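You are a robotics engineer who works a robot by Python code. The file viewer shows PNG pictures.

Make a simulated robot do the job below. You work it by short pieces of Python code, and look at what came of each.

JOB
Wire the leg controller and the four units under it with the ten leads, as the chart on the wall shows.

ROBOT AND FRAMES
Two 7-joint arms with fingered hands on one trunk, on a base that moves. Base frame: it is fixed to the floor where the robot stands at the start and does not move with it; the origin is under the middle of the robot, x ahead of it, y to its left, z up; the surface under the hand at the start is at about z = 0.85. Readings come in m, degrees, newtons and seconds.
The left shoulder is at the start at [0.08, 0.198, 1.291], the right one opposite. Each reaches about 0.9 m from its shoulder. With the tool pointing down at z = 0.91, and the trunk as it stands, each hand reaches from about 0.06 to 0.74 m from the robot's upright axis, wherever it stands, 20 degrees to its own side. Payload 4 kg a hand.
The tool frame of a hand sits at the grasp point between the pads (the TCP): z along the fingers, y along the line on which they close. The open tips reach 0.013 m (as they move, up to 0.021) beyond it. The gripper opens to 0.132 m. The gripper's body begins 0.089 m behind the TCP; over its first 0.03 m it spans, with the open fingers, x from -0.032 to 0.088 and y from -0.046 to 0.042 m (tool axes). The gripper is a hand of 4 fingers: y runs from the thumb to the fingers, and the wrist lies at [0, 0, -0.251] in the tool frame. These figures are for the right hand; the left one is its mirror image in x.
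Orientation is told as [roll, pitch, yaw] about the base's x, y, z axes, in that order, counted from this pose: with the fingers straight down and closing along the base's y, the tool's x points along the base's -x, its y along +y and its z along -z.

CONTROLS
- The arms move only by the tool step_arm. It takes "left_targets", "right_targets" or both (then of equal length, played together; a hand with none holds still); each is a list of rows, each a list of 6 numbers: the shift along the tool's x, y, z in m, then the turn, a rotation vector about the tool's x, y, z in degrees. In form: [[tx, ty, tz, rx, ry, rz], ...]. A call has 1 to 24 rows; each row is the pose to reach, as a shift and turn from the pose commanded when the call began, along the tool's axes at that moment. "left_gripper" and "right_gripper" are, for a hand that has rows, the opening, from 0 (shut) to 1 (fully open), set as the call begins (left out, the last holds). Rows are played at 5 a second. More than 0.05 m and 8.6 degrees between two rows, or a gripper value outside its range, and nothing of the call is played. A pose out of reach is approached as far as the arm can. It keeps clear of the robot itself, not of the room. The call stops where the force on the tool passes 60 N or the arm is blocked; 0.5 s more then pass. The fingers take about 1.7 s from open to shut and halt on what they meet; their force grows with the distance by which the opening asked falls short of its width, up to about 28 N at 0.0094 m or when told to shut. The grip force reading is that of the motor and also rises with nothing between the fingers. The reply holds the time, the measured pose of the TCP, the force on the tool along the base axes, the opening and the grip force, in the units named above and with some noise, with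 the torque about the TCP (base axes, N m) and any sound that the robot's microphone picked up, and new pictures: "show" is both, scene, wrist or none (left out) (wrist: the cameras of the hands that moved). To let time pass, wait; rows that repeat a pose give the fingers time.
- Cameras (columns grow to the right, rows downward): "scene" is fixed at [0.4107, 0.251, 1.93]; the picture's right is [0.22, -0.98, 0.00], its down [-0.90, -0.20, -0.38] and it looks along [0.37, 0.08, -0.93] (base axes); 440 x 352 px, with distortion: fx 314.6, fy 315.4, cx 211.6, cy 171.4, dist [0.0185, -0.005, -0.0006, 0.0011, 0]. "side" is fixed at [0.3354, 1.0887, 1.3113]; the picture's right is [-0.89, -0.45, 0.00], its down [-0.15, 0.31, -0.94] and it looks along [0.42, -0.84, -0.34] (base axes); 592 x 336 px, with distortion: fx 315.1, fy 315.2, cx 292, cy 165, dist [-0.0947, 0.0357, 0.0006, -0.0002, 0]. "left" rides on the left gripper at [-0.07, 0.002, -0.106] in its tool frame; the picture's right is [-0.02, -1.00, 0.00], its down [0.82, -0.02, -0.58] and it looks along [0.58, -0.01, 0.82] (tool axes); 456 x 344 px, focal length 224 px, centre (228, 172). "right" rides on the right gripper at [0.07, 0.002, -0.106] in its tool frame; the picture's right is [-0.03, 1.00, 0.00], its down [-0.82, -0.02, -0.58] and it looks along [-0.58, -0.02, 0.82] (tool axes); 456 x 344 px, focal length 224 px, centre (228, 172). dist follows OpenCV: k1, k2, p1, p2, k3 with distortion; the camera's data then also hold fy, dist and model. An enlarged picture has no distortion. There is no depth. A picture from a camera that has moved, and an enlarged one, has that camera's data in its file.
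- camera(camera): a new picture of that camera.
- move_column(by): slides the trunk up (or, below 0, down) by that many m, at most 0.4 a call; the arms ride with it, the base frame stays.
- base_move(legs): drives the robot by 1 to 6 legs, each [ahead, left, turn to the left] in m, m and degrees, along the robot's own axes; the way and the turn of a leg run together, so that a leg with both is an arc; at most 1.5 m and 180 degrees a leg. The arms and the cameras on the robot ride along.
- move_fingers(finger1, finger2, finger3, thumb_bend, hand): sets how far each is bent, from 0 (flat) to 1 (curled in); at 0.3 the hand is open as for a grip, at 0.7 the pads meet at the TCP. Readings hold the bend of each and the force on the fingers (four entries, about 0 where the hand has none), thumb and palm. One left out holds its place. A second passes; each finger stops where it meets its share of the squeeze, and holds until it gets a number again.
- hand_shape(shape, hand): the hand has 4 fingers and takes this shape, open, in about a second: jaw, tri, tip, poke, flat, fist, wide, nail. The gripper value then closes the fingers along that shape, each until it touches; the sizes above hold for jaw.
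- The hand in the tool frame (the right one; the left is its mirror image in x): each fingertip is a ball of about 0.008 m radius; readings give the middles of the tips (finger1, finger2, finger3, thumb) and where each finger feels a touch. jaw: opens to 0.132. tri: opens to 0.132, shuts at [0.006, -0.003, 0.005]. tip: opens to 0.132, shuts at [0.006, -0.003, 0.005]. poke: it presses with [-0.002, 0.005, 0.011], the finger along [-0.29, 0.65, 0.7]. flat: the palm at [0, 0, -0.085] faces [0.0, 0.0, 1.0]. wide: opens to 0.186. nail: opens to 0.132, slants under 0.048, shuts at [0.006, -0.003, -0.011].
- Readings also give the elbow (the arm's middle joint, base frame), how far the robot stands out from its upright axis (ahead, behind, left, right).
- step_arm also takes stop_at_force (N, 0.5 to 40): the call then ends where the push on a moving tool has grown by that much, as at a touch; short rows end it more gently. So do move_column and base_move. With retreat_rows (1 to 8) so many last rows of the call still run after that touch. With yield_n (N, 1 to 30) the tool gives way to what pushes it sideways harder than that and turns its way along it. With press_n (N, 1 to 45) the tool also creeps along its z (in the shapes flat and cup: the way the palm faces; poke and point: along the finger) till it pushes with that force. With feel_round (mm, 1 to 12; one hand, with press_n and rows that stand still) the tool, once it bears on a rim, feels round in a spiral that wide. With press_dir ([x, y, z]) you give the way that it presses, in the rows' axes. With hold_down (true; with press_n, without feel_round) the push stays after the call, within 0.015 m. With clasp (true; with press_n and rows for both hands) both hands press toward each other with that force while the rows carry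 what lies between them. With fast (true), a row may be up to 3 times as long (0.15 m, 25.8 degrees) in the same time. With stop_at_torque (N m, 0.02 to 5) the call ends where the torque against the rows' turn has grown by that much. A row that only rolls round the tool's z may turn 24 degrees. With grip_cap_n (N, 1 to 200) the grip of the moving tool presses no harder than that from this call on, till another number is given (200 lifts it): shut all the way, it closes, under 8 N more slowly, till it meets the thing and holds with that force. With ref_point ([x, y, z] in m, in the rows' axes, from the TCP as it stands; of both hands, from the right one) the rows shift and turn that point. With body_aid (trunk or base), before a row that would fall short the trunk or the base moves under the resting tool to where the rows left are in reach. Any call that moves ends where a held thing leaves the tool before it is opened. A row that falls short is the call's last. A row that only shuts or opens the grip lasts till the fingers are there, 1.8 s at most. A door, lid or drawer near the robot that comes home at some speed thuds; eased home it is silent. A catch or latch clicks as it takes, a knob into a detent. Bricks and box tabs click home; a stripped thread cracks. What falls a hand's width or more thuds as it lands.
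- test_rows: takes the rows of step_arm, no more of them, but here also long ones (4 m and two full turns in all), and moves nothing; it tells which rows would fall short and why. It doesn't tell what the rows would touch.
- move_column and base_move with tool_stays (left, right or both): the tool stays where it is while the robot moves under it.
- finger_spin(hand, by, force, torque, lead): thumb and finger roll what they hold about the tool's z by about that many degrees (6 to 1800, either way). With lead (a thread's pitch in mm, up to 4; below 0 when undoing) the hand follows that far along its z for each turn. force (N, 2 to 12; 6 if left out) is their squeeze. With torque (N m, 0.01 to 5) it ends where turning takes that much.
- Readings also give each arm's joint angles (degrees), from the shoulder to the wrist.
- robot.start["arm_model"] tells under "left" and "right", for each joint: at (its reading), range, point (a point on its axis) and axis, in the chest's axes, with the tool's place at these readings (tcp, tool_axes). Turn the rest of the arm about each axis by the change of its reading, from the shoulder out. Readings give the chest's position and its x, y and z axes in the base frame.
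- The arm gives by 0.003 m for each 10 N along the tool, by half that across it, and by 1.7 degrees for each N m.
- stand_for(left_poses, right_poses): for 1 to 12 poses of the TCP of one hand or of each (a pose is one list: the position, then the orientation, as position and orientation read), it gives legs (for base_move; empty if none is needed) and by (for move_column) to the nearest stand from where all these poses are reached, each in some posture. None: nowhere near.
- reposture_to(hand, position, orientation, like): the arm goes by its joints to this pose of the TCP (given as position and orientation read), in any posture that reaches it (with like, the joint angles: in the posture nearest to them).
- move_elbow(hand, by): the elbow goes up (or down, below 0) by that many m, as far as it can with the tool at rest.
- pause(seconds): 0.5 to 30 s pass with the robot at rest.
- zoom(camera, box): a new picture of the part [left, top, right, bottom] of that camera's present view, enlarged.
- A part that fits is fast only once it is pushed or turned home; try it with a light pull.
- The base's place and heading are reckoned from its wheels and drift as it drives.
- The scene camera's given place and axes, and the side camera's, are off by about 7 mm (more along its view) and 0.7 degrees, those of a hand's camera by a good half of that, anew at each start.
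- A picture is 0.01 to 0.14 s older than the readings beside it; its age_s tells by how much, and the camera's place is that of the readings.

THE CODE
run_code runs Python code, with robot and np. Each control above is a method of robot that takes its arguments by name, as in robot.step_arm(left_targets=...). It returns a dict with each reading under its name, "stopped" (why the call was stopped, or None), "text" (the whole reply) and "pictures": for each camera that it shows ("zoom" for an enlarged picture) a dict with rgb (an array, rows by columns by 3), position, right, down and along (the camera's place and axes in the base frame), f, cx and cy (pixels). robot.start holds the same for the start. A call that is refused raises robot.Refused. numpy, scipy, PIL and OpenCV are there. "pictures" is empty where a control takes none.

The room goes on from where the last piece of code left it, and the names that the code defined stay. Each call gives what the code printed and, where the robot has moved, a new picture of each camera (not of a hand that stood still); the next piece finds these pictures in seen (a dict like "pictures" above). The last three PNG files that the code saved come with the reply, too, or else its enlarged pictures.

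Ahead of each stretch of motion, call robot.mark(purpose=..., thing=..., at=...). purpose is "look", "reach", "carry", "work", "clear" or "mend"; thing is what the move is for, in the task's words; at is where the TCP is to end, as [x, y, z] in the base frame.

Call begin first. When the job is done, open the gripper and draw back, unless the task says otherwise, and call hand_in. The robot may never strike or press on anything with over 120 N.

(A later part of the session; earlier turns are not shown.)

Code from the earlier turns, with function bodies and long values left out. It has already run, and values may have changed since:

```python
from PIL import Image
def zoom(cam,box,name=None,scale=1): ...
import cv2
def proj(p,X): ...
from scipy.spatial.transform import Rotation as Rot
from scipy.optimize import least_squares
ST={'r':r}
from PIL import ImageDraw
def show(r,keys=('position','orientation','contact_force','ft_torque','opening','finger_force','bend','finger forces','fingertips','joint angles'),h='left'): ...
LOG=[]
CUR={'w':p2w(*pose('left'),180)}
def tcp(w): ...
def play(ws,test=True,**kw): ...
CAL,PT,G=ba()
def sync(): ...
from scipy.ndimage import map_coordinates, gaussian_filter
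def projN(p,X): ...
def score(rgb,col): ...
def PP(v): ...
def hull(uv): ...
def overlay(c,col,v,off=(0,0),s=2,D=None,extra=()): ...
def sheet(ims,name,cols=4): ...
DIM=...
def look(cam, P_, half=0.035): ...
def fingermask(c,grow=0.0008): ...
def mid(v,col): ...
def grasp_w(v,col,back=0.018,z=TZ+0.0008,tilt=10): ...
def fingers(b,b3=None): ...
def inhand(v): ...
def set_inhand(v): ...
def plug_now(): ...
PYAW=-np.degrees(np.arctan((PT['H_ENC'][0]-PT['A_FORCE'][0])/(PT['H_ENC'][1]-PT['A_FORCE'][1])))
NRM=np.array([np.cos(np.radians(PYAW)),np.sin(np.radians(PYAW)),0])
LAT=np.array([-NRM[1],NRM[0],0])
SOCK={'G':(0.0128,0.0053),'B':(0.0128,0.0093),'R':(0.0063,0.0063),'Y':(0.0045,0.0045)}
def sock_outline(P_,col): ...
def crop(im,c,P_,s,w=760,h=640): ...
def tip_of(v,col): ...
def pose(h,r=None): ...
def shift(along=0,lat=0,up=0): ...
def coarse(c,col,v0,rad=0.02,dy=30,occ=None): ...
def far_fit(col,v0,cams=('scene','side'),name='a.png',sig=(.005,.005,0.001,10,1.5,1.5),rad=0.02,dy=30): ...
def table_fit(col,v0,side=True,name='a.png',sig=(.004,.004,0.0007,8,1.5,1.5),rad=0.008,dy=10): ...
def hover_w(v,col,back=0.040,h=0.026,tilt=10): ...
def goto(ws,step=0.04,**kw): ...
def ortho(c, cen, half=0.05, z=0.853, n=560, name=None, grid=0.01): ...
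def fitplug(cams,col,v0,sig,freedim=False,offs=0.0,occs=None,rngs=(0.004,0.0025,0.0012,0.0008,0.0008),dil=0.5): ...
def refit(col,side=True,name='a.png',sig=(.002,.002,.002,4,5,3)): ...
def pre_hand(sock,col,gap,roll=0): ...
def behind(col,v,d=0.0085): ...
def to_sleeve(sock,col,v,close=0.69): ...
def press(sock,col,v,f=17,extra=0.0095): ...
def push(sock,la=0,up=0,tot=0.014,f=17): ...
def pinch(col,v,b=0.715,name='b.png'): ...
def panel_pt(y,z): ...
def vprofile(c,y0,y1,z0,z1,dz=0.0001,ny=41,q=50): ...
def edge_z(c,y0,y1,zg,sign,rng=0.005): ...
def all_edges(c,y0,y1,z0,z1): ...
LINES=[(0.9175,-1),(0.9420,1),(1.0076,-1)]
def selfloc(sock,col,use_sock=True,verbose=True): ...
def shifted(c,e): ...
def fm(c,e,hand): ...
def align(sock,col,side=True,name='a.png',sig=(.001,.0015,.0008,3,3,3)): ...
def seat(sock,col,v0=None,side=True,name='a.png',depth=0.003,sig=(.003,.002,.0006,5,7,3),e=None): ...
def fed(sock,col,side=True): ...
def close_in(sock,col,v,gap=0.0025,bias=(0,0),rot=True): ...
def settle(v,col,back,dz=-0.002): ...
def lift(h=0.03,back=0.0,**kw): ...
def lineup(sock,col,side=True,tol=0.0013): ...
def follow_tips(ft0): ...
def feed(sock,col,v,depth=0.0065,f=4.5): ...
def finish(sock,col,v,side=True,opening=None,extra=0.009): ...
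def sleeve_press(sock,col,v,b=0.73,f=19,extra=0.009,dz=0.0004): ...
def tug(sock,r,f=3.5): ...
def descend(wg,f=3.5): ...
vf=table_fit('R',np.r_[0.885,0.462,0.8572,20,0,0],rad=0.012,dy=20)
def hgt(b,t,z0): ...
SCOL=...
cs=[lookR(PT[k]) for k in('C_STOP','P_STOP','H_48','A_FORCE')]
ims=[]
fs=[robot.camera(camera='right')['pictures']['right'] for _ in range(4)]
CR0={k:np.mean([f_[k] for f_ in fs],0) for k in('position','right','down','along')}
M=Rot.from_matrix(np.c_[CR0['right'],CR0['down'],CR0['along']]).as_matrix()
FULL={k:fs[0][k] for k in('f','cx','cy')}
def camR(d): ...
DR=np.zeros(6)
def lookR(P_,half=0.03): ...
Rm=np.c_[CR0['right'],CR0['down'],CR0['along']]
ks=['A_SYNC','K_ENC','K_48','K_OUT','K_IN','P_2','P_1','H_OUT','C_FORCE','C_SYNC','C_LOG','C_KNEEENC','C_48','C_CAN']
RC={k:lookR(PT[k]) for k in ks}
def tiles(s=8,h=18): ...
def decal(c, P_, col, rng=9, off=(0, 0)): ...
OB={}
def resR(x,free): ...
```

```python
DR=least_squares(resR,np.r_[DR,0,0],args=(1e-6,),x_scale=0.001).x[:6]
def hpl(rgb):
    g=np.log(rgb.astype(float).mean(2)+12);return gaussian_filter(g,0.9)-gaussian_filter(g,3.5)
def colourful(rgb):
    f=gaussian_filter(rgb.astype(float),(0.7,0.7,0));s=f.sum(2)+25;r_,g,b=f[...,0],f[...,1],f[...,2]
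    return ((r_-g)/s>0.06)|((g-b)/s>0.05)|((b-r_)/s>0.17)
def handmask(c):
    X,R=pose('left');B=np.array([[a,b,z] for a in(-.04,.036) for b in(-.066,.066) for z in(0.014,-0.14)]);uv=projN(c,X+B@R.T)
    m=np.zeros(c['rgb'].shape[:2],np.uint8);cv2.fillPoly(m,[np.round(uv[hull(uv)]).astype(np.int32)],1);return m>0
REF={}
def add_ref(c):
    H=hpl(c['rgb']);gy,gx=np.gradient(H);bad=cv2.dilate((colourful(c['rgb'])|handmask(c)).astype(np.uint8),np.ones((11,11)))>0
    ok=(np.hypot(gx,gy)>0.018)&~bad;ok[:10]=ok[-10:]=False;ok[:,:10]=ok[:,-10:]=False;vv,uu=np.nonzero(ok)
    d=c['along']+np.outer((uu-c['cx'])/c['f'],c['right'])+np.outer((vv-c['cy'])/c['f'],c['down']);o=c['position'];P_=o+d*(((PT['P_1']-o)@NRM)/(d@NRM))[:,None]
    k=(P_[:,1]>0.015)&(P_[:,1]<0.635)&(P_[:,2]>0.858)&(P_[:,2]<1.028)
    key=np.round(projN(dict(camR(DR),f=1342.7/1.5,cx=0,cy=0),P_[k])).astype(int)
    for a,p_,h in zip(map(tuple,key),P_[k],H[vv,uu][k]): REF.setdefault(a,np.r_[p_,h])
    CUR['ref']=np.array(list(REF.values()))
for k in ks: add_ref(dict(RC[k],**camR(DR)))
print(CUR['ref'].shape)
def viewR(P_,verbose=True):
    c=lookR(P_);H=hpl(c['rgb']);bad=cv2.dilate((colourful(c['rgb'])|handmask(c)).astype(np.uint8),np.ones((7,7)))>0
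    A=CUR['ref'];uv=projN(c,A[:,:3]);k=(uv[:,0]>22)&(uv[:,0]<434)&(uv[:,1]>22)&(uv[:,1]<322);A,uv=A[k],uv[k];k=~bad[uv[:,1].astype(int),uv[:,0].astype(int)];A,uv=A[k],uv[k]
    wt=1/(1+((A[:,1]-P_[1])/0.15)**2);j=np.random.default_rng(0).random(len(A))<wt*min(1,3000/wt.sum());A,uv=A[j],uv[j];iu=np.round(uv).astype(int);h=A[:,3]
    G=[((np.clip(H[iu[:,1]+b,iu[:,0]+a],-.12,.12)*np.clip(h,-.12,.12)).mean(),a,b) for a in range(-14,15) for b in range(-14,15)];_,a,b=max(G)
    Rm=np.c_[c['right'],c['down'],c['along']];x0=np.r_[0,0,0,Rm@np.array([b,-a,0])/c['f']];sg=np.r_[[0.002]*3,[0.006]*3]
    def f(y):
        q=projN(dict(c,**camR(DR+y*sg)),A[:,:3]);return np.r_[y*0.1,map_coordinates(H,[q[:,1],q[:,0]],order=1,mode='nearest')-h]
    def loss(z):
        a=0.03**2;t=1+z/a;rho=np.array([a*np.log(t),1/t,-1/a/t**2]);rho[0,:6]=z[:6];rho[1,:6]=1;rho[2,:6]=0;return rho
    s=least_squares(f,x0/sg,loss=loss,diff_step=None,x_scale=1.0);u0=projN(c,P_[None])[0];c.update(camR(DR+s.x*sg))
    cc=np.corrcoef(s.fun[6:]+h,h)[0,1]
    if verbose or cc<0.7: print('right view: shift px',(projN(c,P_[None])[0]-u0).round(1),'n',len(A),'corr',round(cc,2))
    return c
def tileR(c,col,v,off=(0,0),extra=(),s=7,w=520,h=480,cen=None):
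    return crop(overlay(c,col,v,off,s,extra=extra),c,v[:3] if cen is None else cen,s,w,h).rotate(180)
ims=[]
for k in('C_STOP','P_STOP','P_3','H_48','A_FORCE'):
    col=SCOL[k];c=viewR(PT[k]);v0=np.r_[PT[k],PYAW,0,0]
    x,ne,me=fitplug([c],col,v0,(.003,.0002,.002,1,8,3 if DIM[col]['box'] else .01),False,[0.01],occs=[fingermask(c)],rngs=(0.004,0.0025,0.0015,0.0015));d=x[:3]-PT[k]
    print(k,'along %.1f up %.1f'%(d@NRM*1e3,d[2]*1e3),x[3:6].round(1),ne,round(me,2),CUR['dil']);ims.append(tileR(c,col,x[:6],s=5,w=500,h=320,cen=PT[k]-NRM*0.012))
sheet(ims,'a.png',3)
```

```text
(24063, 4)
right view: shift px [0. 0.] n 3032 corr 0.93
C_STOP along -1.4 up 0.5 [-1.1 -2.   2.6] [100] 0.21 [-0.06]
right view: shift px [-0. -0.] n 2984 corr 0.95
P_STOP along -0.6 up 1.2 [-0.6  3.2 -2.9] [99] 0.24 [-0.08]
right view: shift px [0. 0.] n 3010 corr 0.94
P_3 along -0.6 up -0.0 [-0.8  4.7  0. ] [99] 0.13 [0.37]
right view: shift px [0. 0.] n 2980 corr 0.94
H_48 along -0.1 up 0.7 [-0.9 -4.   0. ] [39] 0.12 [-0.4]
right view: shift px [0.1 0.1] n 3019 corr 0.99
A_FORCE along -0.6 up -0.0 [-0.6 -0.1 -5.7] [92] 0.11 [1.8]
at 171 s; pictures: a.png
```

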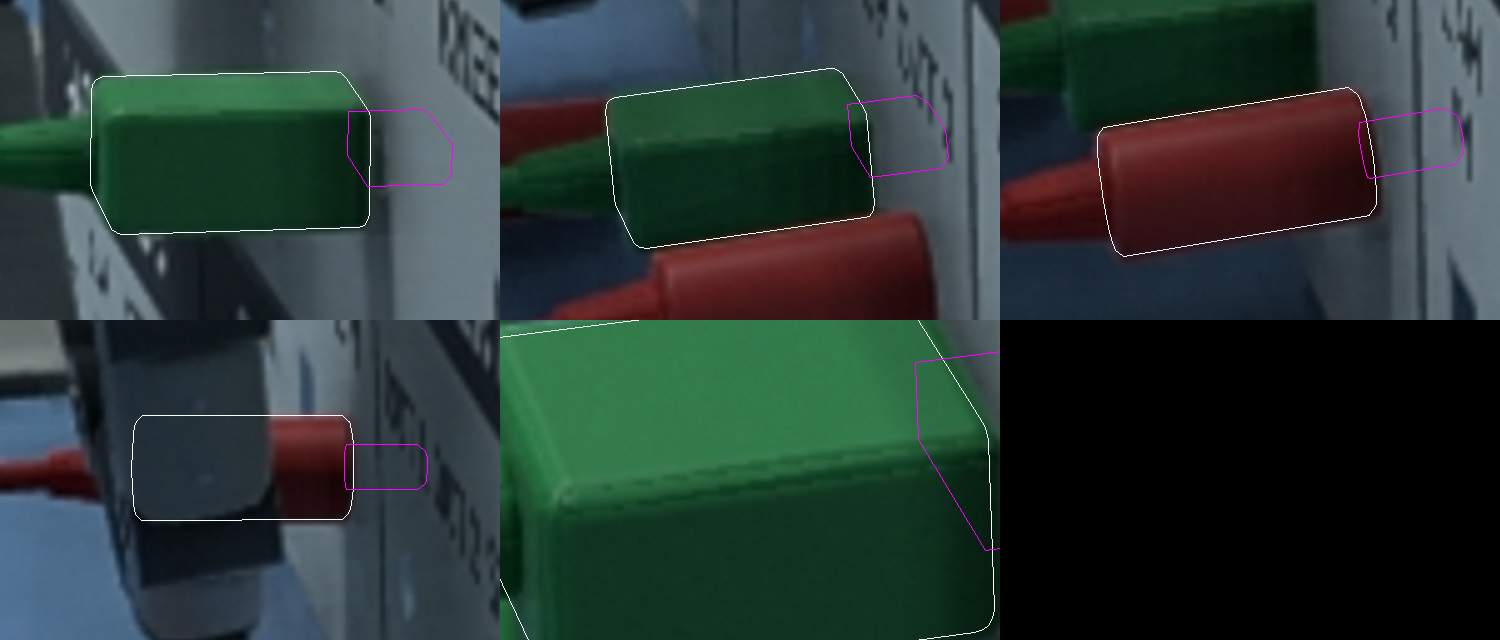

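```python
def align(sock,col,side=False,name='a.png',sig=(.002,.0015,.002,3,4,3)):
    e=selfloc(sock,col);v=plug_now();Ps=PT[sock];cen=(v[:3]+Ps)/2-NRM*0.004;sig=np.array(sig,float)
    if not DIM[col]['box']: sig[5]=0.01
    c0=look('left',cen,0.026);c1=viewR(Ps);cs=[shifted(c0,e),c1];occ=[fingermask(c0),fingermask(shifted(c1,-e),0.0015)]
    v[:3]-=e
    x,ne,me=fitplug(cs,col,v,sig,False,[0.01,0.3],occs=occ,rngs=(0.004,0.0025,0.0015,0.001,0.001))
    set_inhand(x[:6]+np.r_[e,0,0,0]);d=tip_of(x[:6],col)-Ps;CUR['e']=e;CUR['cs']=cs
    print('angles',x[3:6].round(1),'moved in hand',((x[:3]-v[:3])*1e3).round(1),(x[3:6]-v[3:]).round(1),ne,round(me,2),'right off',x[11:].round(1),CUR['dil'])
    print('TIP from socket mm: along %.1f lateral %.1f up %.1f'%(d@NRM*1e3,d@LAT*1e3,d[2]*1e3))
    sheet([crop(overlay(cs[0],col,x[:6],x[9:11],s=2,extra=[(Ps,'yellow')]),cs[0],v[:3],2,520,480),tileR(c1,col,x[:6],x[11:13],[(Ps,'yellow')],s=sR(Ps),w=640,cen=v[:3]-NRM*0.006)],name)
    return x[:6],Ps
def sR(Ps): return int(round(9.5*np.linalg.norm(Ps-CR0['position'])/1342.7*1000))
def seat(sock,col,v0=None,side=False,name='a.png',depth=0.003,sig=(.003,.002,.0012,5,7,3),e=None):
    e=selfloc(sock,col,False,False) if e is None else e
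    v=np.r_[PT[sock]-NRM*depth,PYAW,0,0] if v0 is None else np.array(v0);sig=np.array(sig,float)
    if not DIM[col]['box']: sig[5]=0.01
    cen=v[:3]-NRM*0.01;c0=look('left',cen,0.03);c1=viewR(PT[sock],False);cs=[shifted(c0,e),c1];occ=[fingermask(c0),fingermask(shifted(c1,-e),0.0015)]
    x,ne,me=fitplug(cs,col,v,sig,False,[2.0,0.3],occs=occ,rngs=(0.004,0.0025,0.0015,0.001,0.001))
    d=x[:3]-PT[sock];CUR['e']=e;CUR['cs']=cs
    print('FRONT from socket mm: along %.1f lateral %.1f up %.1f'%(d@NRM*1e3,d@LAT*1e3,d[2]*1e3),x[3:6].round(1),ne,round(me,2),'e',(e*1e3).round(1),'offs',x[9:].round(1))
    sheet([crop(overlay(cs[0],col,x[:6],x[9:11],s=2),cs[0],cen,2,520,480),tileR(c1,col,x[:6],x[11:13],[(PT[sock],'yellow')],s=sR(cen),w=640,cen=cen-NRM*0.008)],name)
    return x[:6]
def fed(sock,col,side=False):
    e=selfloc(sock,col,False,False);v=plug_now();v[:3]-=e
    return seat(sock,col,v,side,sig=(.003,.002,.0015,4,6,3),e=e)
vf=table_fit('R',vf,rad=0,sig=(.002,.002,0.0007,5,3,1.5))
wg=grasp_w(vf,'R',back=0.019,tilt=8);wg[3]=17;print(wg,sync())
robot.mark(purpose='mend',thing='red lead plug that dropped under POWER OUT 1',at=tcp(wg))
fingers(0.645)
r=descend(wg,f=4.5);show(r,('fingertips',))
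v=table_fit('R',vf,rad=0,sig=(.002,.002,0.0007,5,3,1.5));print(inhand(v))
```

```text
plug [ 0.891   0.46    0.857  21.336  -4.8477  0.1614] edges [78, 92] res 0.13 offs [-2.3 -0.4]
[ 0.8733  0.4531  0.8598 17.      8.      0.    ] [ 0.8836  0.4563  0.8834 -0.3023  6.4055  0.3692]
STOPPED stopped in row 6 (left hand): the force on the tool changed by as much as was asked; the commanded pose now lies on the row's line, as far along as the tool got
down at [ 0.8754  0.4531  0.861  17.0033  7.9384 -0.0636] [0.6, 0.5, 3.2] [0.1, 0.0, 2.4, 0.0, 0.0, 0.0] [None, None, [0.0141, -0.0174, 0.0147], None]
t 174.2 stopped: stopped in row 6 (left hand): the force on the tool changed by as much as was asked; the commanded pose now lies on the row's line, as far along as the tool got
   fingertips [[-0.0182, 0.0126, -0.0106], [0.0185, 0.0185, 0.0061], [0.0184, -0.0181, 0.0064], [-0.0181, -0.012, -0.0109]]
  >> stopped in row 6 (left hand): the force on the tool changed by as much as was asked; the commanded pose now lies on the row's line, as far along as the tool got
plug [ 0.8917  0.4613  0.858  20.9303 -4.6825  0.1029] edges [99, 33] res 0.16 offs [ 2.1 -0.3]
(array([ 0.0181,  0.0032, -0.0026]), np.float64(3.9413112059838795))
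at 174 s; pictures: scene, left, side, a.png
```

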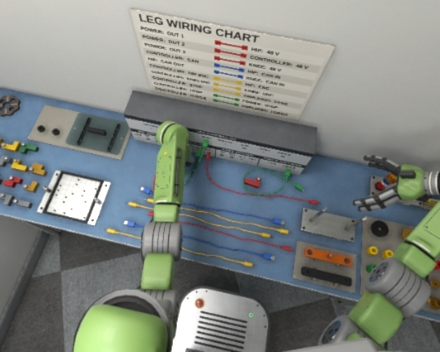

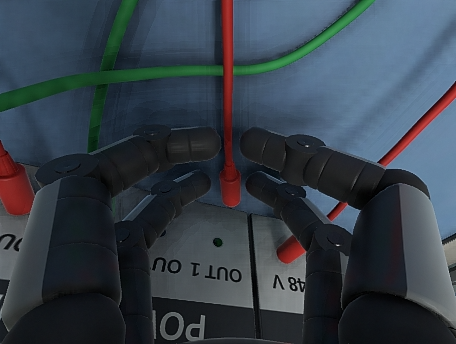

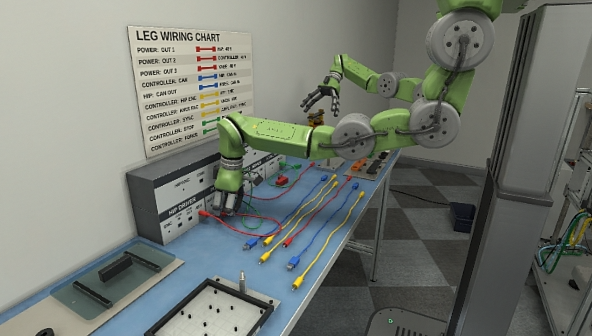

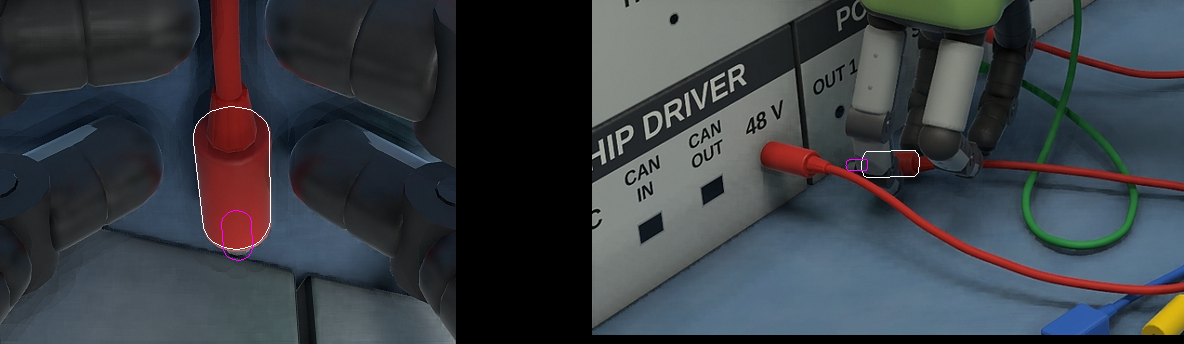

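```python
v=pinch('R',v,0.725)
wt=pre_hand('P_1','R',0.009);print(wt,sync())
```

```text
pinch [0.0, 7.7, 5.6, 0.1, 0.1, 0.0] [[0.0175, 0.0141, 0.006], [0.0182, -0.0109, 0.005]] [-0.8, -0.3, 3.0]
plug [ 0.8924  0.4576  0.8581 20.579  -1.1734 -0.6215] edges [59, 25] res 0.17 offs [0.1 0.5]
inhand (array([ 0.0171, -0.0005, -0.0019]), np.float64(3.4124142337855687))
[ 0.8731  0.4586  0.8827 -4.3135  9.1695  0.001 ] [ 0.8759  0.453   0.86   17.1666  8.002  -0.1352]
at 175 s; pictures: scene, side, b.png
```

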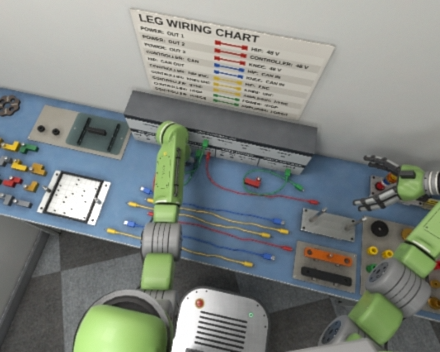

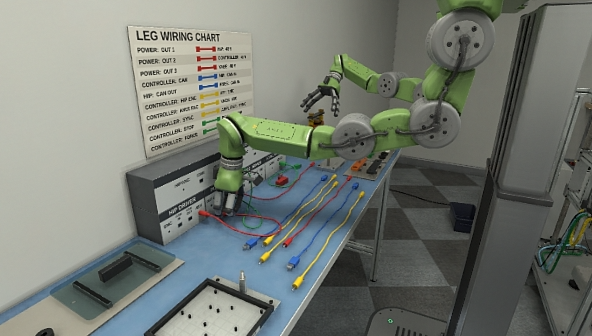

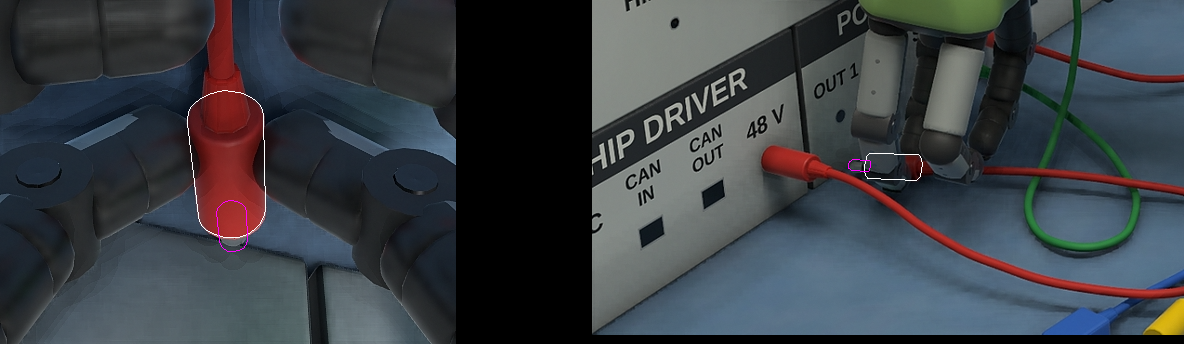

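```python
robot.mark(purpose='carry',thing='red lead plug to POWER OUT 1',at=tcp(wt))
m=sync();ft0=np.array(ST['r']['left_fingertips'])[1:3].mean(0)
r=goto([m+[-0.004,0,0.012,-4,0,0],wt],step=0.012); show(r,('contact_force','finger forces','fingertips'))
follow_tips(ft0)
v,S=align('P_1','R')
```

```text
t 176.4 stopped: None
   contact_force [0.6, 0.2, 0.0]
   finger forces [0.0, 4.7, 4.6, 0.0, 0.0, 0.1]
   fingertips [[-0.0182, 0.0126, -0.0106], [0.0184, 0.0152, 0.0061], [0.0179, -0.0094, 0.005], [-0.0181, -0.012, -0.0109]]
selfloc [-0.05, -0.49, ('sock', np.float64(0.33))] area 1.1 e mm [ 1.6  0.4 -0.8]
right view: shift px [2.3 1. ] n 2999 corr 0.94
angles [-0.7  1.1 -0.4] moved in hand [ 2.4  0.6 -2.1] [ 0.5  1.2 -0. ] [50, 35] 0.16 right off [-0.1 -0. ] [ 0.39 -0.51]
TIP from socket mm: along -9.9 lateral -1.5 up -1.5
at 176 s; pictures: scene, left, side, a.png
```

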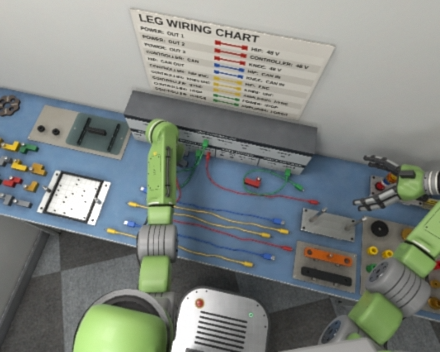

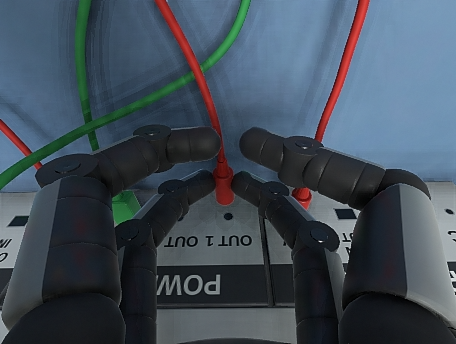

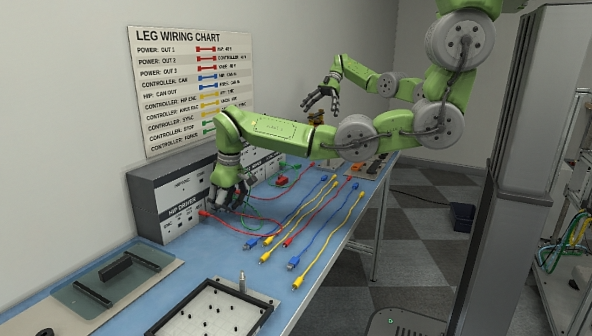

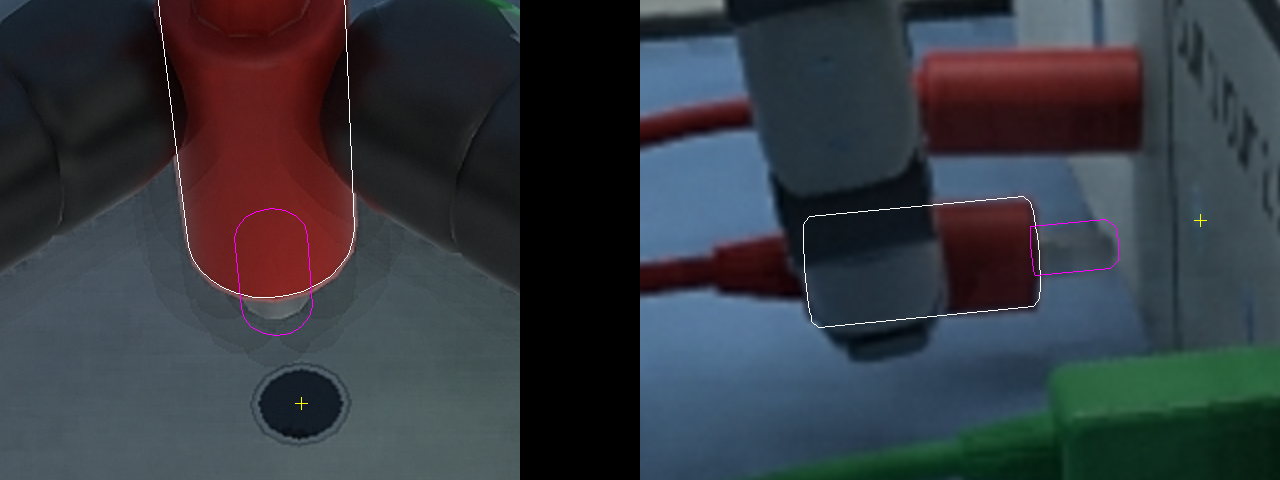

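```python
for y in (0.08,0.2,0.28,0.36,0.43,0.53):
    c=viewR(panel_pt(y,0.93),False);print(y,[None if (e_:=edge_z(c,y-0.025,y+0.025,z,sg)) is None else (round((e_[0]-z)*1e3,2),round(e_[1],1)) for z,sg in LINES])
def sleeve_off(c,col,v,off=(0,0),occ=None,ds=(0.004,0.0055,0.007,0.0085)):
    X,R=PP(v);sc=c.setdefault('_s'+col,score(c['rgb'],col));t=np.arange(-0.009,0.00901,0.0002);out=[]
    for d in ds:
        P_=X-R[:,0]*(DIM[col]['L']+d)+np.outer(t,[0,0,1]);uv=projN(c,P_)+off;pr=map_coordinates(sc,[uv[:,1],uv[:,0]],order=1)
        if occ is not None and occ[int(uv[45,1]),int(uv[45,0])]: continue
        hi=pr[33:58].max()
        if hi<0.5: continue
        j=33+np.argmax(pr[33:58]);th=min(hi,1.0)*0.5;a=b=j
        while a>0 and pr[a]>th:a-=1
        while b<len(t)-1 and pr[b]>th:b+=1
        if a==0 or b==len(t)-1: continue
        ta=np.interp(th,pr[a:a+2],t[a:a+2]);tb=np.interp(th,pr[b-1:b+1][::-1],t[b-1:b+1][::-1])
        if 0.0045<tb-ta<0.0095: out.append((d,(ta+tb)/2,tb-ta))
    return np.array(out).reshape(-1,3)
print((sleeve_off(CUR['cs'][1],'R',v)*1e3).round(2))
for k in('P_3','H_48','P_STOP'):
    col=SCOL[k];c=viewR(PT[k],False)
    x,ne,me=fitplug([c],col,np.r_[PT[k],PYAW,0,0],(.003,.0002,.002,1,8,3 if DIM[col]['box'] else .01),False,[0.01],occs=[fingermask(c)],rngs=(0.004,0.0025,0.0015,0.0015));d=x[:3]-PT[k]
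    print(k,'along %.1f up %.1f'%(d@NRM*1e3,d[2]*1e3),x[3:6].round(1),ne,CUR['dil'],(sleeve_off(c,col,x[:6])*1e3).round(2).tolist())
```

```text
0.08 [(0.54, 7.0), (0.51, 4.6), None]
0.2 [(0.5, 6.0), (0.44, 4.3), None]
0.28 [(0.48, 5.8), (0.43, 3.9), None]
0.36 [(0.47, 4.3), (0.39, 3.0), (0.11, 7.1)]
0.43 [(0.37, 2.8), (0.26, 2.2), (0.04, 4.6)]
0.53 [(0.32, 4.2), (-2.09, 2.7), (-0.03, 6.1)]
[[4.   1.09 5.46]
 [5.5  1.17 5.08]
 [7.   1.27 4.54]]
P_3 along -0.6 up 0.0 [-0.8  4.6  0. ] [100] [0.37] [[4.0, -0.52, 6.83], [5.5, -0.51, 6.39], [7.0, -0.52, 5.97], [8.5, -0.56, 5.4]]
H_48 along -0.5 up 0.8 [-0.7 -3.1  0. ] [96] [-0.29] []
P_STOP along -0.6 up 1.1 [-0.6  3.  -3. ] [101] [-0.05] [[4.0, 0.02, 6.16], [5.5, 0.04, 5.72], [7.0, 0.07, 5.36], [8.5, 0.2, 4.85]]
at 176 s; pictures: 1434_zoom.png, 1437_zoom.png, 1440_zoom.png
```

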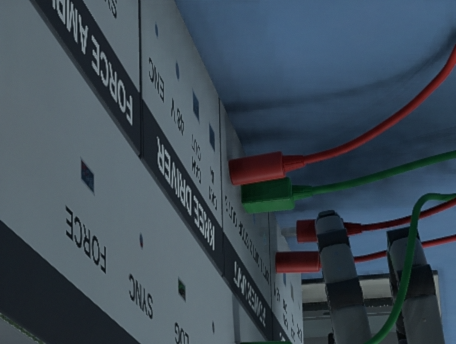

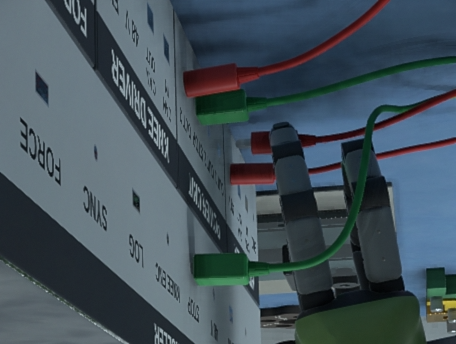

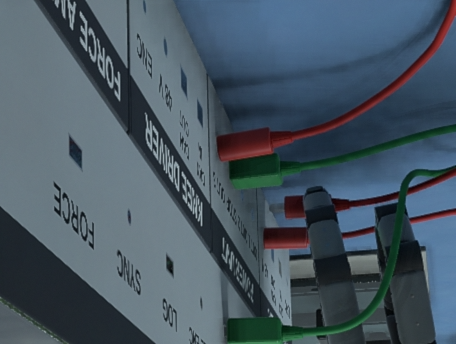

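```python
def with_sleeve(c,col,x,occ=None):
    so=sleeve_off(c,col,x[:6],x[11:13],occ);v=x[:6].copy()
    if len(so)>=2:
        L=DIM[col]['L']+so[:,0].mean()-0.005;dp=-0.85*np.degrees(so[:,1].mean()/L);v[4]+=dp;v[2]+=0.005*np.radians(dp);print('sleeve %.1f mm -> pitch %.1f'%(so[:,1].mean()*1e3,v[4]))
    else: print('no sleeve seen')
    return v
def align(sock,col,side=False,name='a.png',sig=(.002,.0015,.002,3,4,3)):
    e=selfloc(sock,col);v=plug_now();Ps=PT[sock];cen=(v[:3]+Ps)/2-NRM*0.004;sig=np.array(sig,float)
    if not DIM[col]['box']: sig[5]=0.01
    c0=look('left',cen,0.026);c1=viewR(Ps,False);cs=[shifted(c0,e),c1];occ=[fingermask(c0),fingermask(shifted(c1,-e),0.0015)]
    v[:3]-=e
    x,ne,me=fitplug(cs,col,v,sig,False,[0.01,0.3],occs=occ,rngs=(0.004,0.0025,0.0015,0.001,0.001))
    x[:6]=with_sleeve(c1,col,x)
    set_inhand(x[:6]+np.r_[e,0,0,0]);d=tip_of(x[:6],col)-Ps;CUR['e']=e;CUR['cs']=cs
    print('angles',x[3:6].round(1),'moved in hand',((x[:3]-v[:3])*1e3).round(1),(x[3:6]-v[3:]).round(1),ne,round(me,2),'right off',x[11:].round(1),CUR['dil'])
    print('TIP from socket mm: along %.1f lateral %.1f up %.1f'%(d@NRM*1e3,d@LAT*1e3,d[2]*1e3))
    sheet([crop(overlay(cs[0],col,x[:6],x[9:11],s=2,extra=[(Ps,'yellow')]),cs[0],v[:3],2,520,480),tileR(c1,col,x[:6],x[11:13],[(Ps,'yellow')],s=sR(Ps),w=640,cen=v[:3]-NRM*0.006)],name)
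    return x[:6],Ps
def firm(b=0.725):
    ft0=np.array(ST['r']['left_fingertips'])[1:3].mean(0);r=fingers(b);follow_tips(ft0);print('firm',r['left_finger forces'][1:3],r['left_fingertips'][1:3])
firm()
v,S=align('P_1','R',name='b.png')
close_in('P_1','R',v,0.0035)
v,S=align('P_1','R')
```

```text
firm [7.8, 7.5] [[0.0189, 0.0141, 0.0061], [0.0177, -0.0091, 0.004]]
selfloc [0.12, -0.17, ('sock', np.float64(0.22))] area 1.12 e mm [ 0.8 -0.5 -0.3]
sleeve 1.3 mm -> pitch -1.0
angles [ 0.3 -1.  -0.4] moved in hand [0.  0.3 0.2] [ 0.8 -2.  -0. ] [48, 35] 0.2 right off [ 0. -0.] [ 0.31 -0.38]
TIP from socket mm: along -10.1 lateral -0.7 up -1.0
asked [6.6 0.6 1. ] [-0.1, 0.1, 0.5]
selfloc [1.25, 0.64, ('sock', np.float64(2.11))] area 1.0 e mm [ 2.9  0.1 -0.1]
sleeve 2.1 mm -> pitch -1.2
angles [ 0.4 -1.2 -0.4] moved in hand [ 0.4 -0.1 -0.4] [ 0.1 -0.4  0. ] [53, 33] 0.17 right off [-0. -0.] [ 0.33 -0.33]
TIP from socket mm: along -3.2 lateral 1.1 up -0.5
at 178 s; pictures: scene, left, side, b.png, a.png
```

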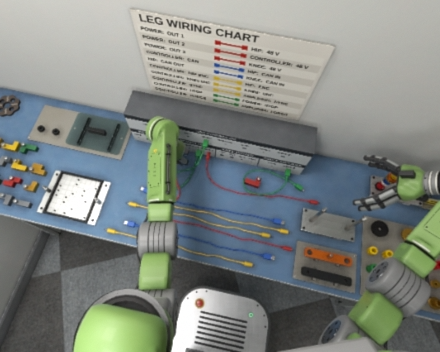

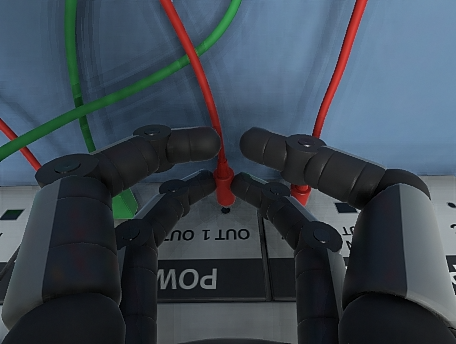

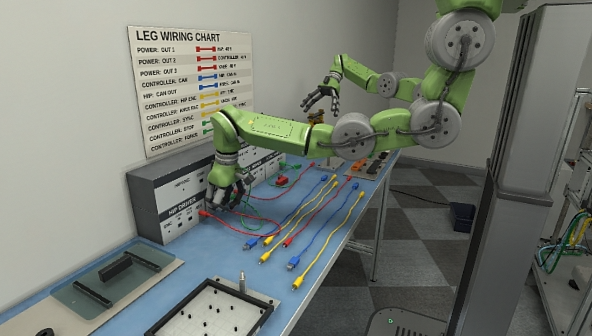

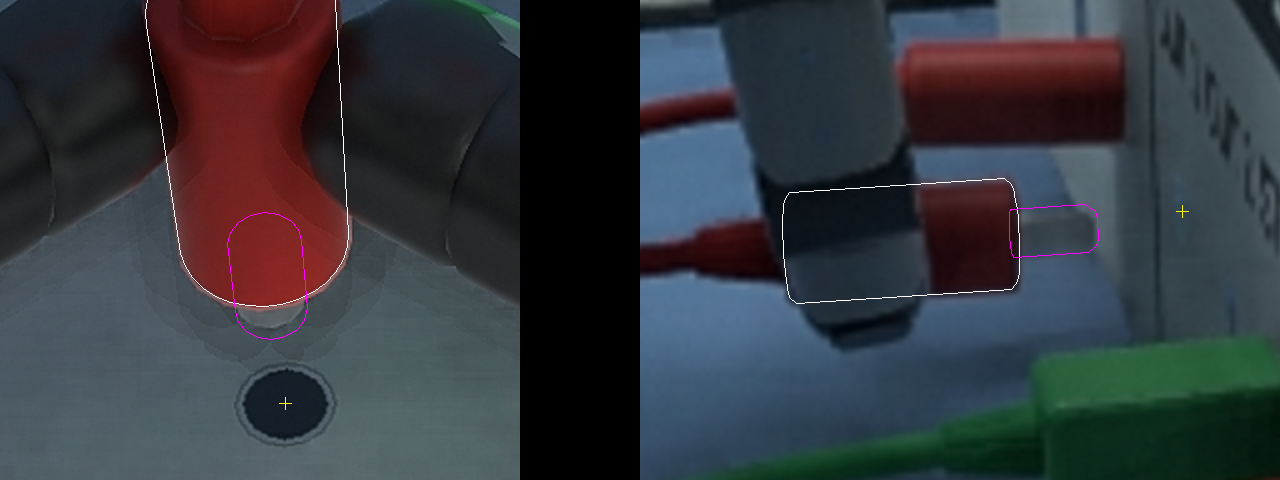

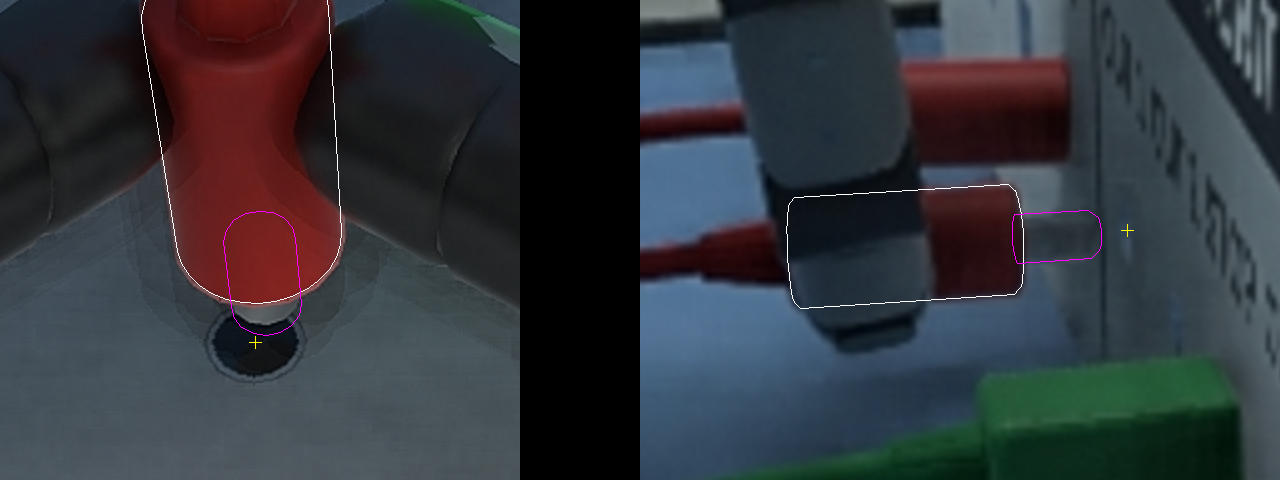

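```python
def seat(sock,col,v0=None,side=False,name='a.png',depth=0.003,sig=(.003,.002,.0012,5,7,3),e=None):
    e=selfloc(sock,col,False,False) if e is None else e
    v=np.r_[PT[sock]-NRM*depth,PYAW,0,0] if v0 is None else np.array(v0);sig=np.array(sig,float)
    if not DIM[col]['box']: sig[5]=0.01
    cen=v[:3]-NRM*0.01;c0=look('left',cen,0.03);c1=viewR(PT[sock],False);cs=[shifted(c0,e),c1];occ=[fingermask(c0),fingermask(shifted(c1,-e),0.0015)]
    x,ne,me=fitplug(cs,col,v,sig,False,[2.0,0.3],occs=occ,rngs=(0.004,0.0025,0.0015,0.001,0.001))
    x[:6]=with_sleeve(c1,col,x)
    d=x[:3]-PT[sock];CUR['e']=e;CUR['cs']=cs
    print('FRONT from socket mm: along %.1f lateral %.1f up %.1f'%(d@NRM*1e3,d@LAT*1e3,d[2]*1e3),x[3:6].round(1),ne,round(me,2),'e',(e*1e3).round(1),'offs',x[9:].round(1))
    sheet([crop(overlay(cs[0],col,x[:6],x[9:11],s=2),cs[0],cen,2,520,480),tileR(c1,col,x[:6],x[11:13],[(PT[sock],'yellow')],s=sR(cen),w=640,cen=cen-NRM*0.008)],name)
    return x[:6]
r=feed('P_1','R',v,f=5)
v=fed('P_1','R')
```

```text
STOPPED stopped in row 3 (left hand): the force on the tool changed by as much as was asked; the commanded pose now lies on the row's line, as far along as the tool got
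feed [-1.9, 0.1, 0.0] [7.7, 8.5] moved [ 6.4 -1.9 -0.3] asked [ 9.6 -1.2  0.5]
sleeve 2.0 mm -> pitch 1.2
FRONT from socket mm: along -5.7 lateral 0.1 up -0.1 [ 3.2  1.2 -0.4] [56, 24] 0.23 e [ 2. -0.  0.] offs [ 0.2  0.4 -0.  -0. ]
at 180 s; pictures: scene, left, side, a.png
```

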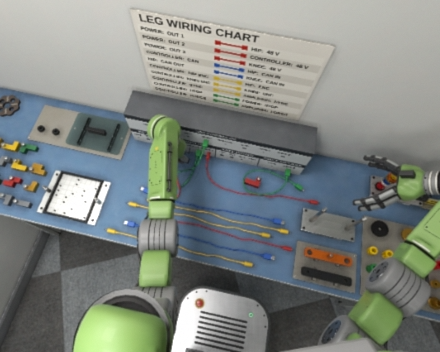

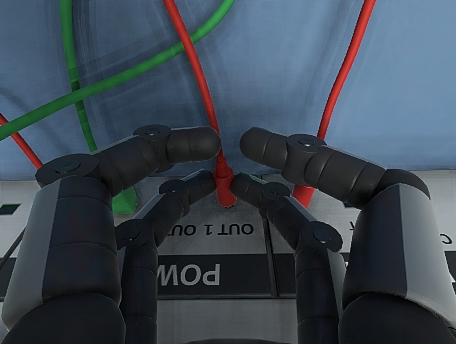

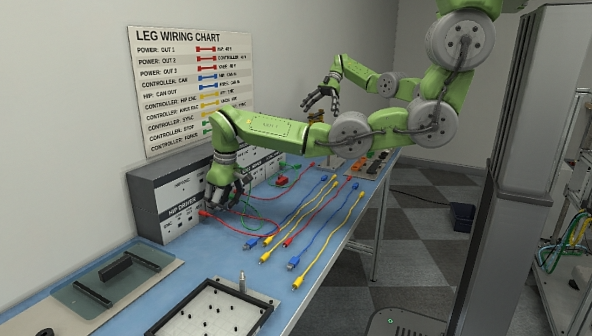

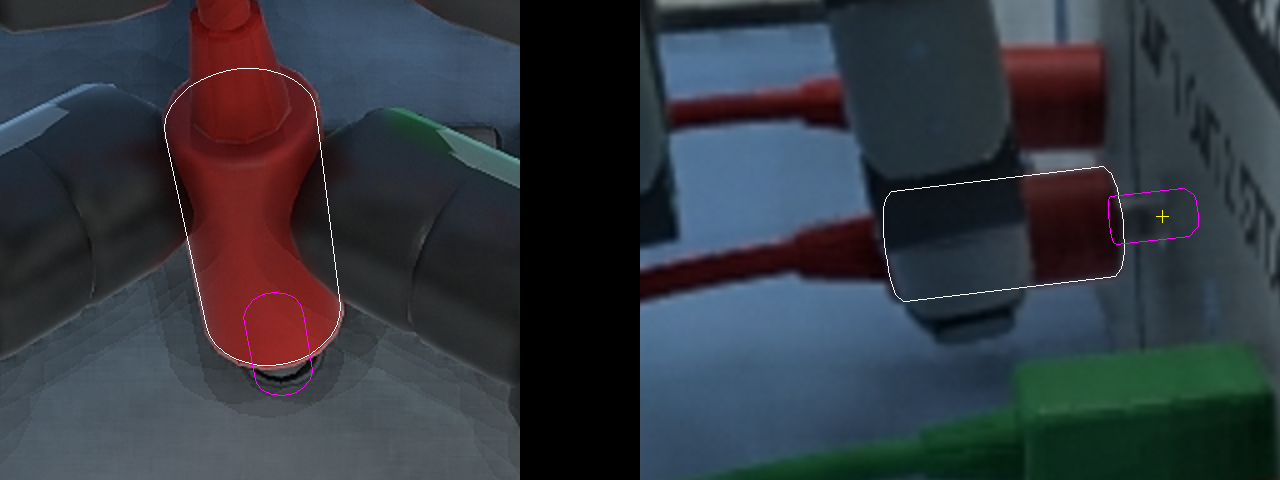

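```python
r,v=finish('P_1','R',v)
```

```text
sleeve 1.8 mm -> pitch 2.3
FRONT from socket mm: along -6.0 lateral 0.5 up -0.1 [ 0.3  2.3 -0.4] [94, 33] 0.23 e [ 2. -0.  0.] offs [ 0.3  1.1  0.  -0.1]
sleeve [0.1, 7.9, 7.8, 0.0, 0.0, 0.0] [-0.6, 0.2, -0.3] [[0.0182, 0.0074, 0.004], [0.0183, -0.0099, 0.004]] [None, [0.0188, 0.0026, 0.0054], [0.0194, -0.0038, 0.0069], None]
STOPPED stopped in row 6 (left hand): the force on the tool changed by as much as was asked; the commanded pose now lies on the row's line, as far along as the tool got
t 184.4 stopped: stopped in row 6 (left hand): the force on the tool changed by as much as was asked; the commanded pose now lies on the row's line, as far along as the tool got
   contact_force [-8.0, 0.3, 0.7]
   finger forces [0.1, 10.6, 10.8, 0.0, 0.0, 0.1]
   fingertips [[-0.0182, 0.0126, -0.0106], [0.0182, 0.0074, 0.004], [0.0184, -0.0075, 0.0035], [-0.0181, -0.012, -0.0109]]
  >> stopped in row 6 (left hand): the force on the tool changed by as much as was asked; the commanded pose now lies on the row's line, as far along as the tool got
moved [ 3.2  2.1 -5.5] asked [16.   0.6  0.1]
no sleeve seen
FRONT from socket mm: along -5.0 lateral 0.3 up -1.0 [-3.9 10.6  0. ] [65, 42] 0.08 e [ 1.7 -0.  -0.2] offs [ 0.3  0.8  0.1 -0.1]
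at 184 s; pictures: scene, left, side, b.png, a.png
```

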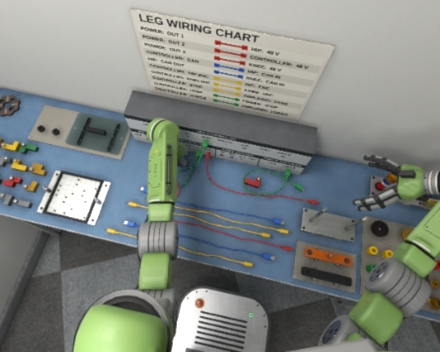

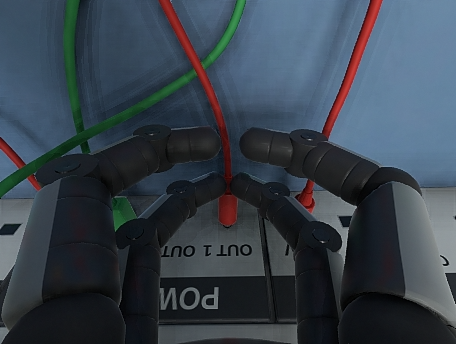

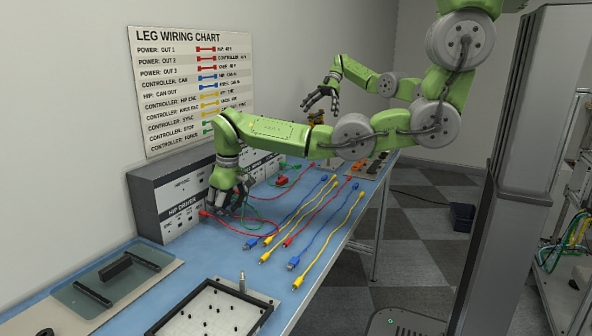

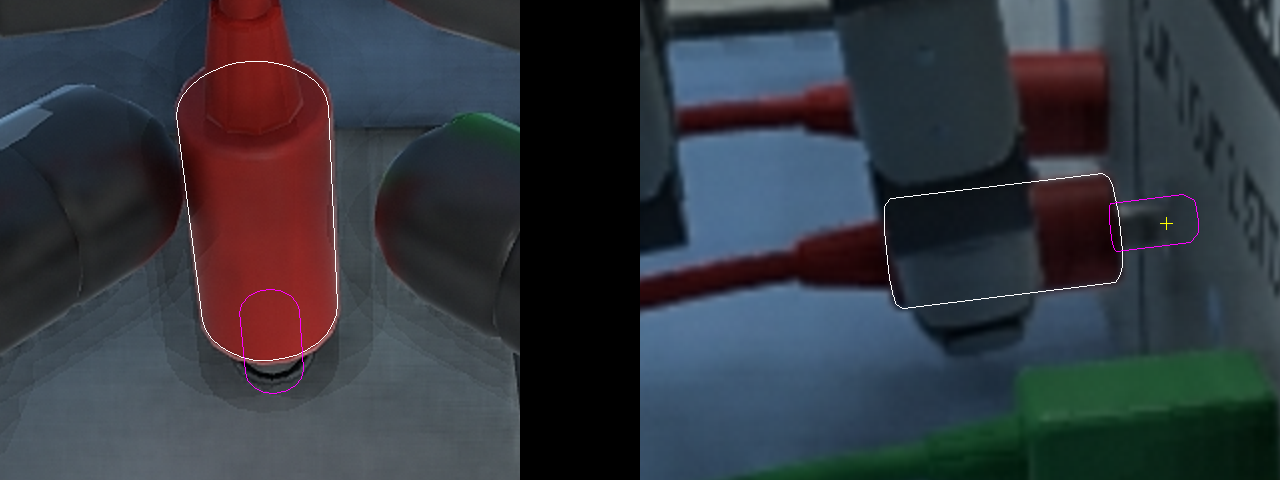

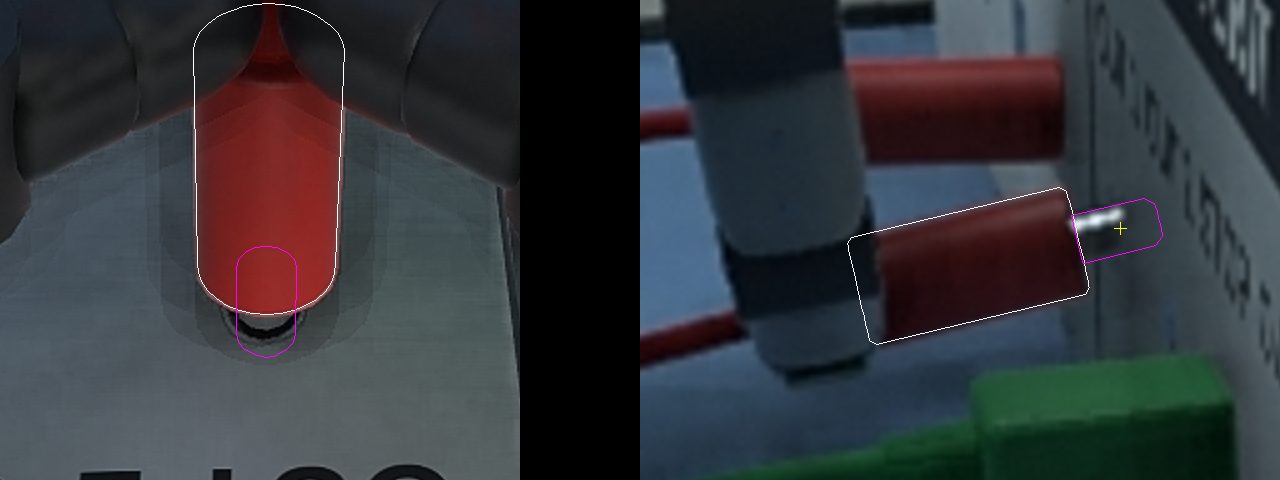

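```python
r=ST['r'];print(r['text'])
for i in range(1,len(LOG)):
    w,m_,t=LOG[i];pm=LOG[i-1][1]
    if np.linalg.norm((w-m_)[:3])>0.004 and abs(w[3])<12 and w[0]>0.86: print(t,'y %.3f z %.3f'%(w[1],w[2]),'asked',((w-pm)[:3]*1e3).round(1),'moved',((m_-pm)[:3]*1e3).round(1),(m_-pm)[3:].round(1))
```

```text
clock: 184.4
left_position: [0.8544, 0.4611, 0.878]
left_orientation: [-0.2, 8.1, 175.4]
left_contact_force: [-8.0, 0.3, 0.7]
left_ft_torque: [0.03, -0.01, -0.01]
left_opening: 0.0095
left_finger_force: 10.7
left_shape: fingers
left_bend: [0.73, 0.7, 0.7, 0.57]
left_finger forces: [0.1, 10.6, 10.8, 0.0, 0.0, 0.1]
left_fingertips: [[-0.0182, 0.0126, -0.0106], [0.0182, 0.0074, 0.004], [0.0184, -0.0075, 0.0035], [-0.0181, -0.012, -0.0109]]
left_touch: [-, [0.0195, 0.004, 0.0056], [0.0201, -0.0044, 0.005], -]
left_joint angles: [12.9, 9.4, 53.0, 35.5, 37.6, -109.5, -72.6]
left_elbow: [0.519, 0.3908, 1.1216]
right_position: [0.8183, -0.1391, 1.0725]
right_orientation: [0.2, -44.8, 79.8]
right_contact_force: [0.1, 0.9, 0.1]
right_ft_torque: [-0.01, -0.01, -0.02]
right_opening: 0.1319
right_finger_force: 0.1
right_shape: jaw
right_bend: [0.3, 0.3, 0.3, 0.3]
right_finger forces: [0.1, 0.1, 0.0, 0.0, 0.0, 0.0]
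right_fingertips: [[0.0175, 0.0742, 0.0049], [-0.0178, 0.0743, 0.005], [-0.0172, -0.0743, 0.0049], [0.0188, -0.0741, 0.0044]]
right_joint angles: [31.0, 17.8, 65.1, 25.9, 155.8, 161.8, -72.8]
right_elbow: [0.5276, -0.1623, 1.1882]
left joints allow a turn about the tool's z of: [100.0, -250.0]
trunk travel left (down, up): [-0.743, 0.097]
robot x, y, heading: [0.2517, 0.1492, 0.4]
stands out: [0.649, 0.275, 0.375, 0.531]
chest position: [0.2561, 0.1483, 1.3332]
chest axes: [[1.0, 0.0089, -0.0016], [-0.0089, 1.0, 0.0005], [0.0016, -0.0005, 1.0]]
stopped in row 6 (left hand): the force on the tool changed by as much as was asked; the commanded pose now lies on the row's line, as far along as the tool got
47.2 y 0.051 z 0.884 asked [ 5.6 -0.3  1.7] moved [ 1.2  0.  -0.2] [-0.  -0.1  0.1]
47.9 y 0.051 z 0.884 asked [ 7.4 -0.4  1.9] moved [3.7 1.7 0.2] [0.1 0.1 0.1]
48.8 y 0.051 z 0.884 asked [ 6.7 -2.1  1.7] moved [-0.1 -2.4  0.7] [-0.1 -0.  -0.2]
67.2 y 0.345 z 0.886 asked [12.6  0.6  1.5] moved [ 8.8 -0.9  0.9] [ 0.1 -0.1 -0.1]
68.5 y 0.346 z 0.886 asked [4.8 1.7 1.3] moved [0.6 0.3 5.1] [0.  0.4 0.1]
78.3 y 0.347 z 0.880 asked [13.1 -1.2 -2.6] moved [ 5.9 -2.6 -4.4] [-0.2 -0.5  0.1]
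95.2 y 0.380 z 0.889 asked [10.5  0.2  1.6] moved [6.3 1.3 0.4] [-0.1 -0.1  0.1]
102.3 y 0.384 z 0.881 asked [15.7  0.  -2.4] moved [ 5.3 -1.2 -8. ] [-0.4 -0.8  0.3]
102.8 y 0.383 z 0.876 asked [-5.   0.1  0. ] moved [-0.7 -0.5 -0. ] [ 0.1  0.1 -0.1]
119.2 y 0.353 z 0.977 asked [10.2 -1.3 -0.5] moved [ 6.2 -1.9  0.2] [0.1 0.1 0. ]
124.4 y 0.355 z 0.971 asked [14.1 -1.5  2.1] moved [ 5.  -1.2  0.3] [-0.2 -0.6  0.1]
140.0 y 0.508 z 0.885 asked [116.7  11.4  24.6] moved [119.1   8.5  22.8] [-88.4  -1.3  -0.4]
143.9 y 0.505 z 0.883 asked [ 9.5 -1.7  0.5] moved [ 5.5 -1.1 -0.1] [-0.  -0.1  0.1]
152.1 y 0.505 z 0.879 asked [14.3  0.2 -1.4] moved [ 7.6  1.9 -3.3] [-0.1 -0.5  0. ]
167.3 y 0.456 z 0.885 asked [11.   0.1 -0.2] moved [ 5.5 -0.  -0.7] [0.  0.1 0.1]
184.4 y 0.457 z 0.881 asked [15.7  0.6  0.1] moved [ 2.9  2.1 -5.4] [-0.2 -0.9  0.2]
at 184 s; pictures: none, as the robot has not moved
```

```python
m=sync();s=shift(0.0,-0.0018,0.0058)
robot.mark(purpose='mend',thing='straighten plug in POWER OUT 1',at=tcp(m+s))
r=play([m+s*0.5,m+s],test=False);show(r,('contact_force','finger forces','fingertips','touch'));print(((CUR['m']-m)[:3]*1e3).round(1),(CUR['m']-m)[3:].round(1))
v=seat('P_1','R',np.r_[PT['P_1']-NRM*0.005,PYAW,3,0])
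```

```text
t 185.2 stopped: None
   contact_force [-9.5, 0.7, -0.5]
   finger forces [0.0, 9.9, 11.3, 0.0, 0.0, 0.1]
   fingertips [[-0.0182, 0.0126, -0.0106], [0.0182, 0.0074, 0.004], [0.0184, -0.0075, 0.0035], [-0.0181, -0.012, -0.0109]]
   touch [None, [0.0192, 0.0042, 0.0048], [0.022, -0.0038, 0.0051], None]
[ 0.2 -1.8  3.2] [ 0.2 -0.2 -0.1]
no sleeve seen
FRONT from socket mm: along -5.1 lateral -0.7 up -0.0 [-2.6  4.2  0. ] [60, 55] 0.06 e [ 1.7 -0.  -1.2] offs [-0.   0.6  0.  -0. ]
at 185 s; pictures: scene, left, side, a.png
```

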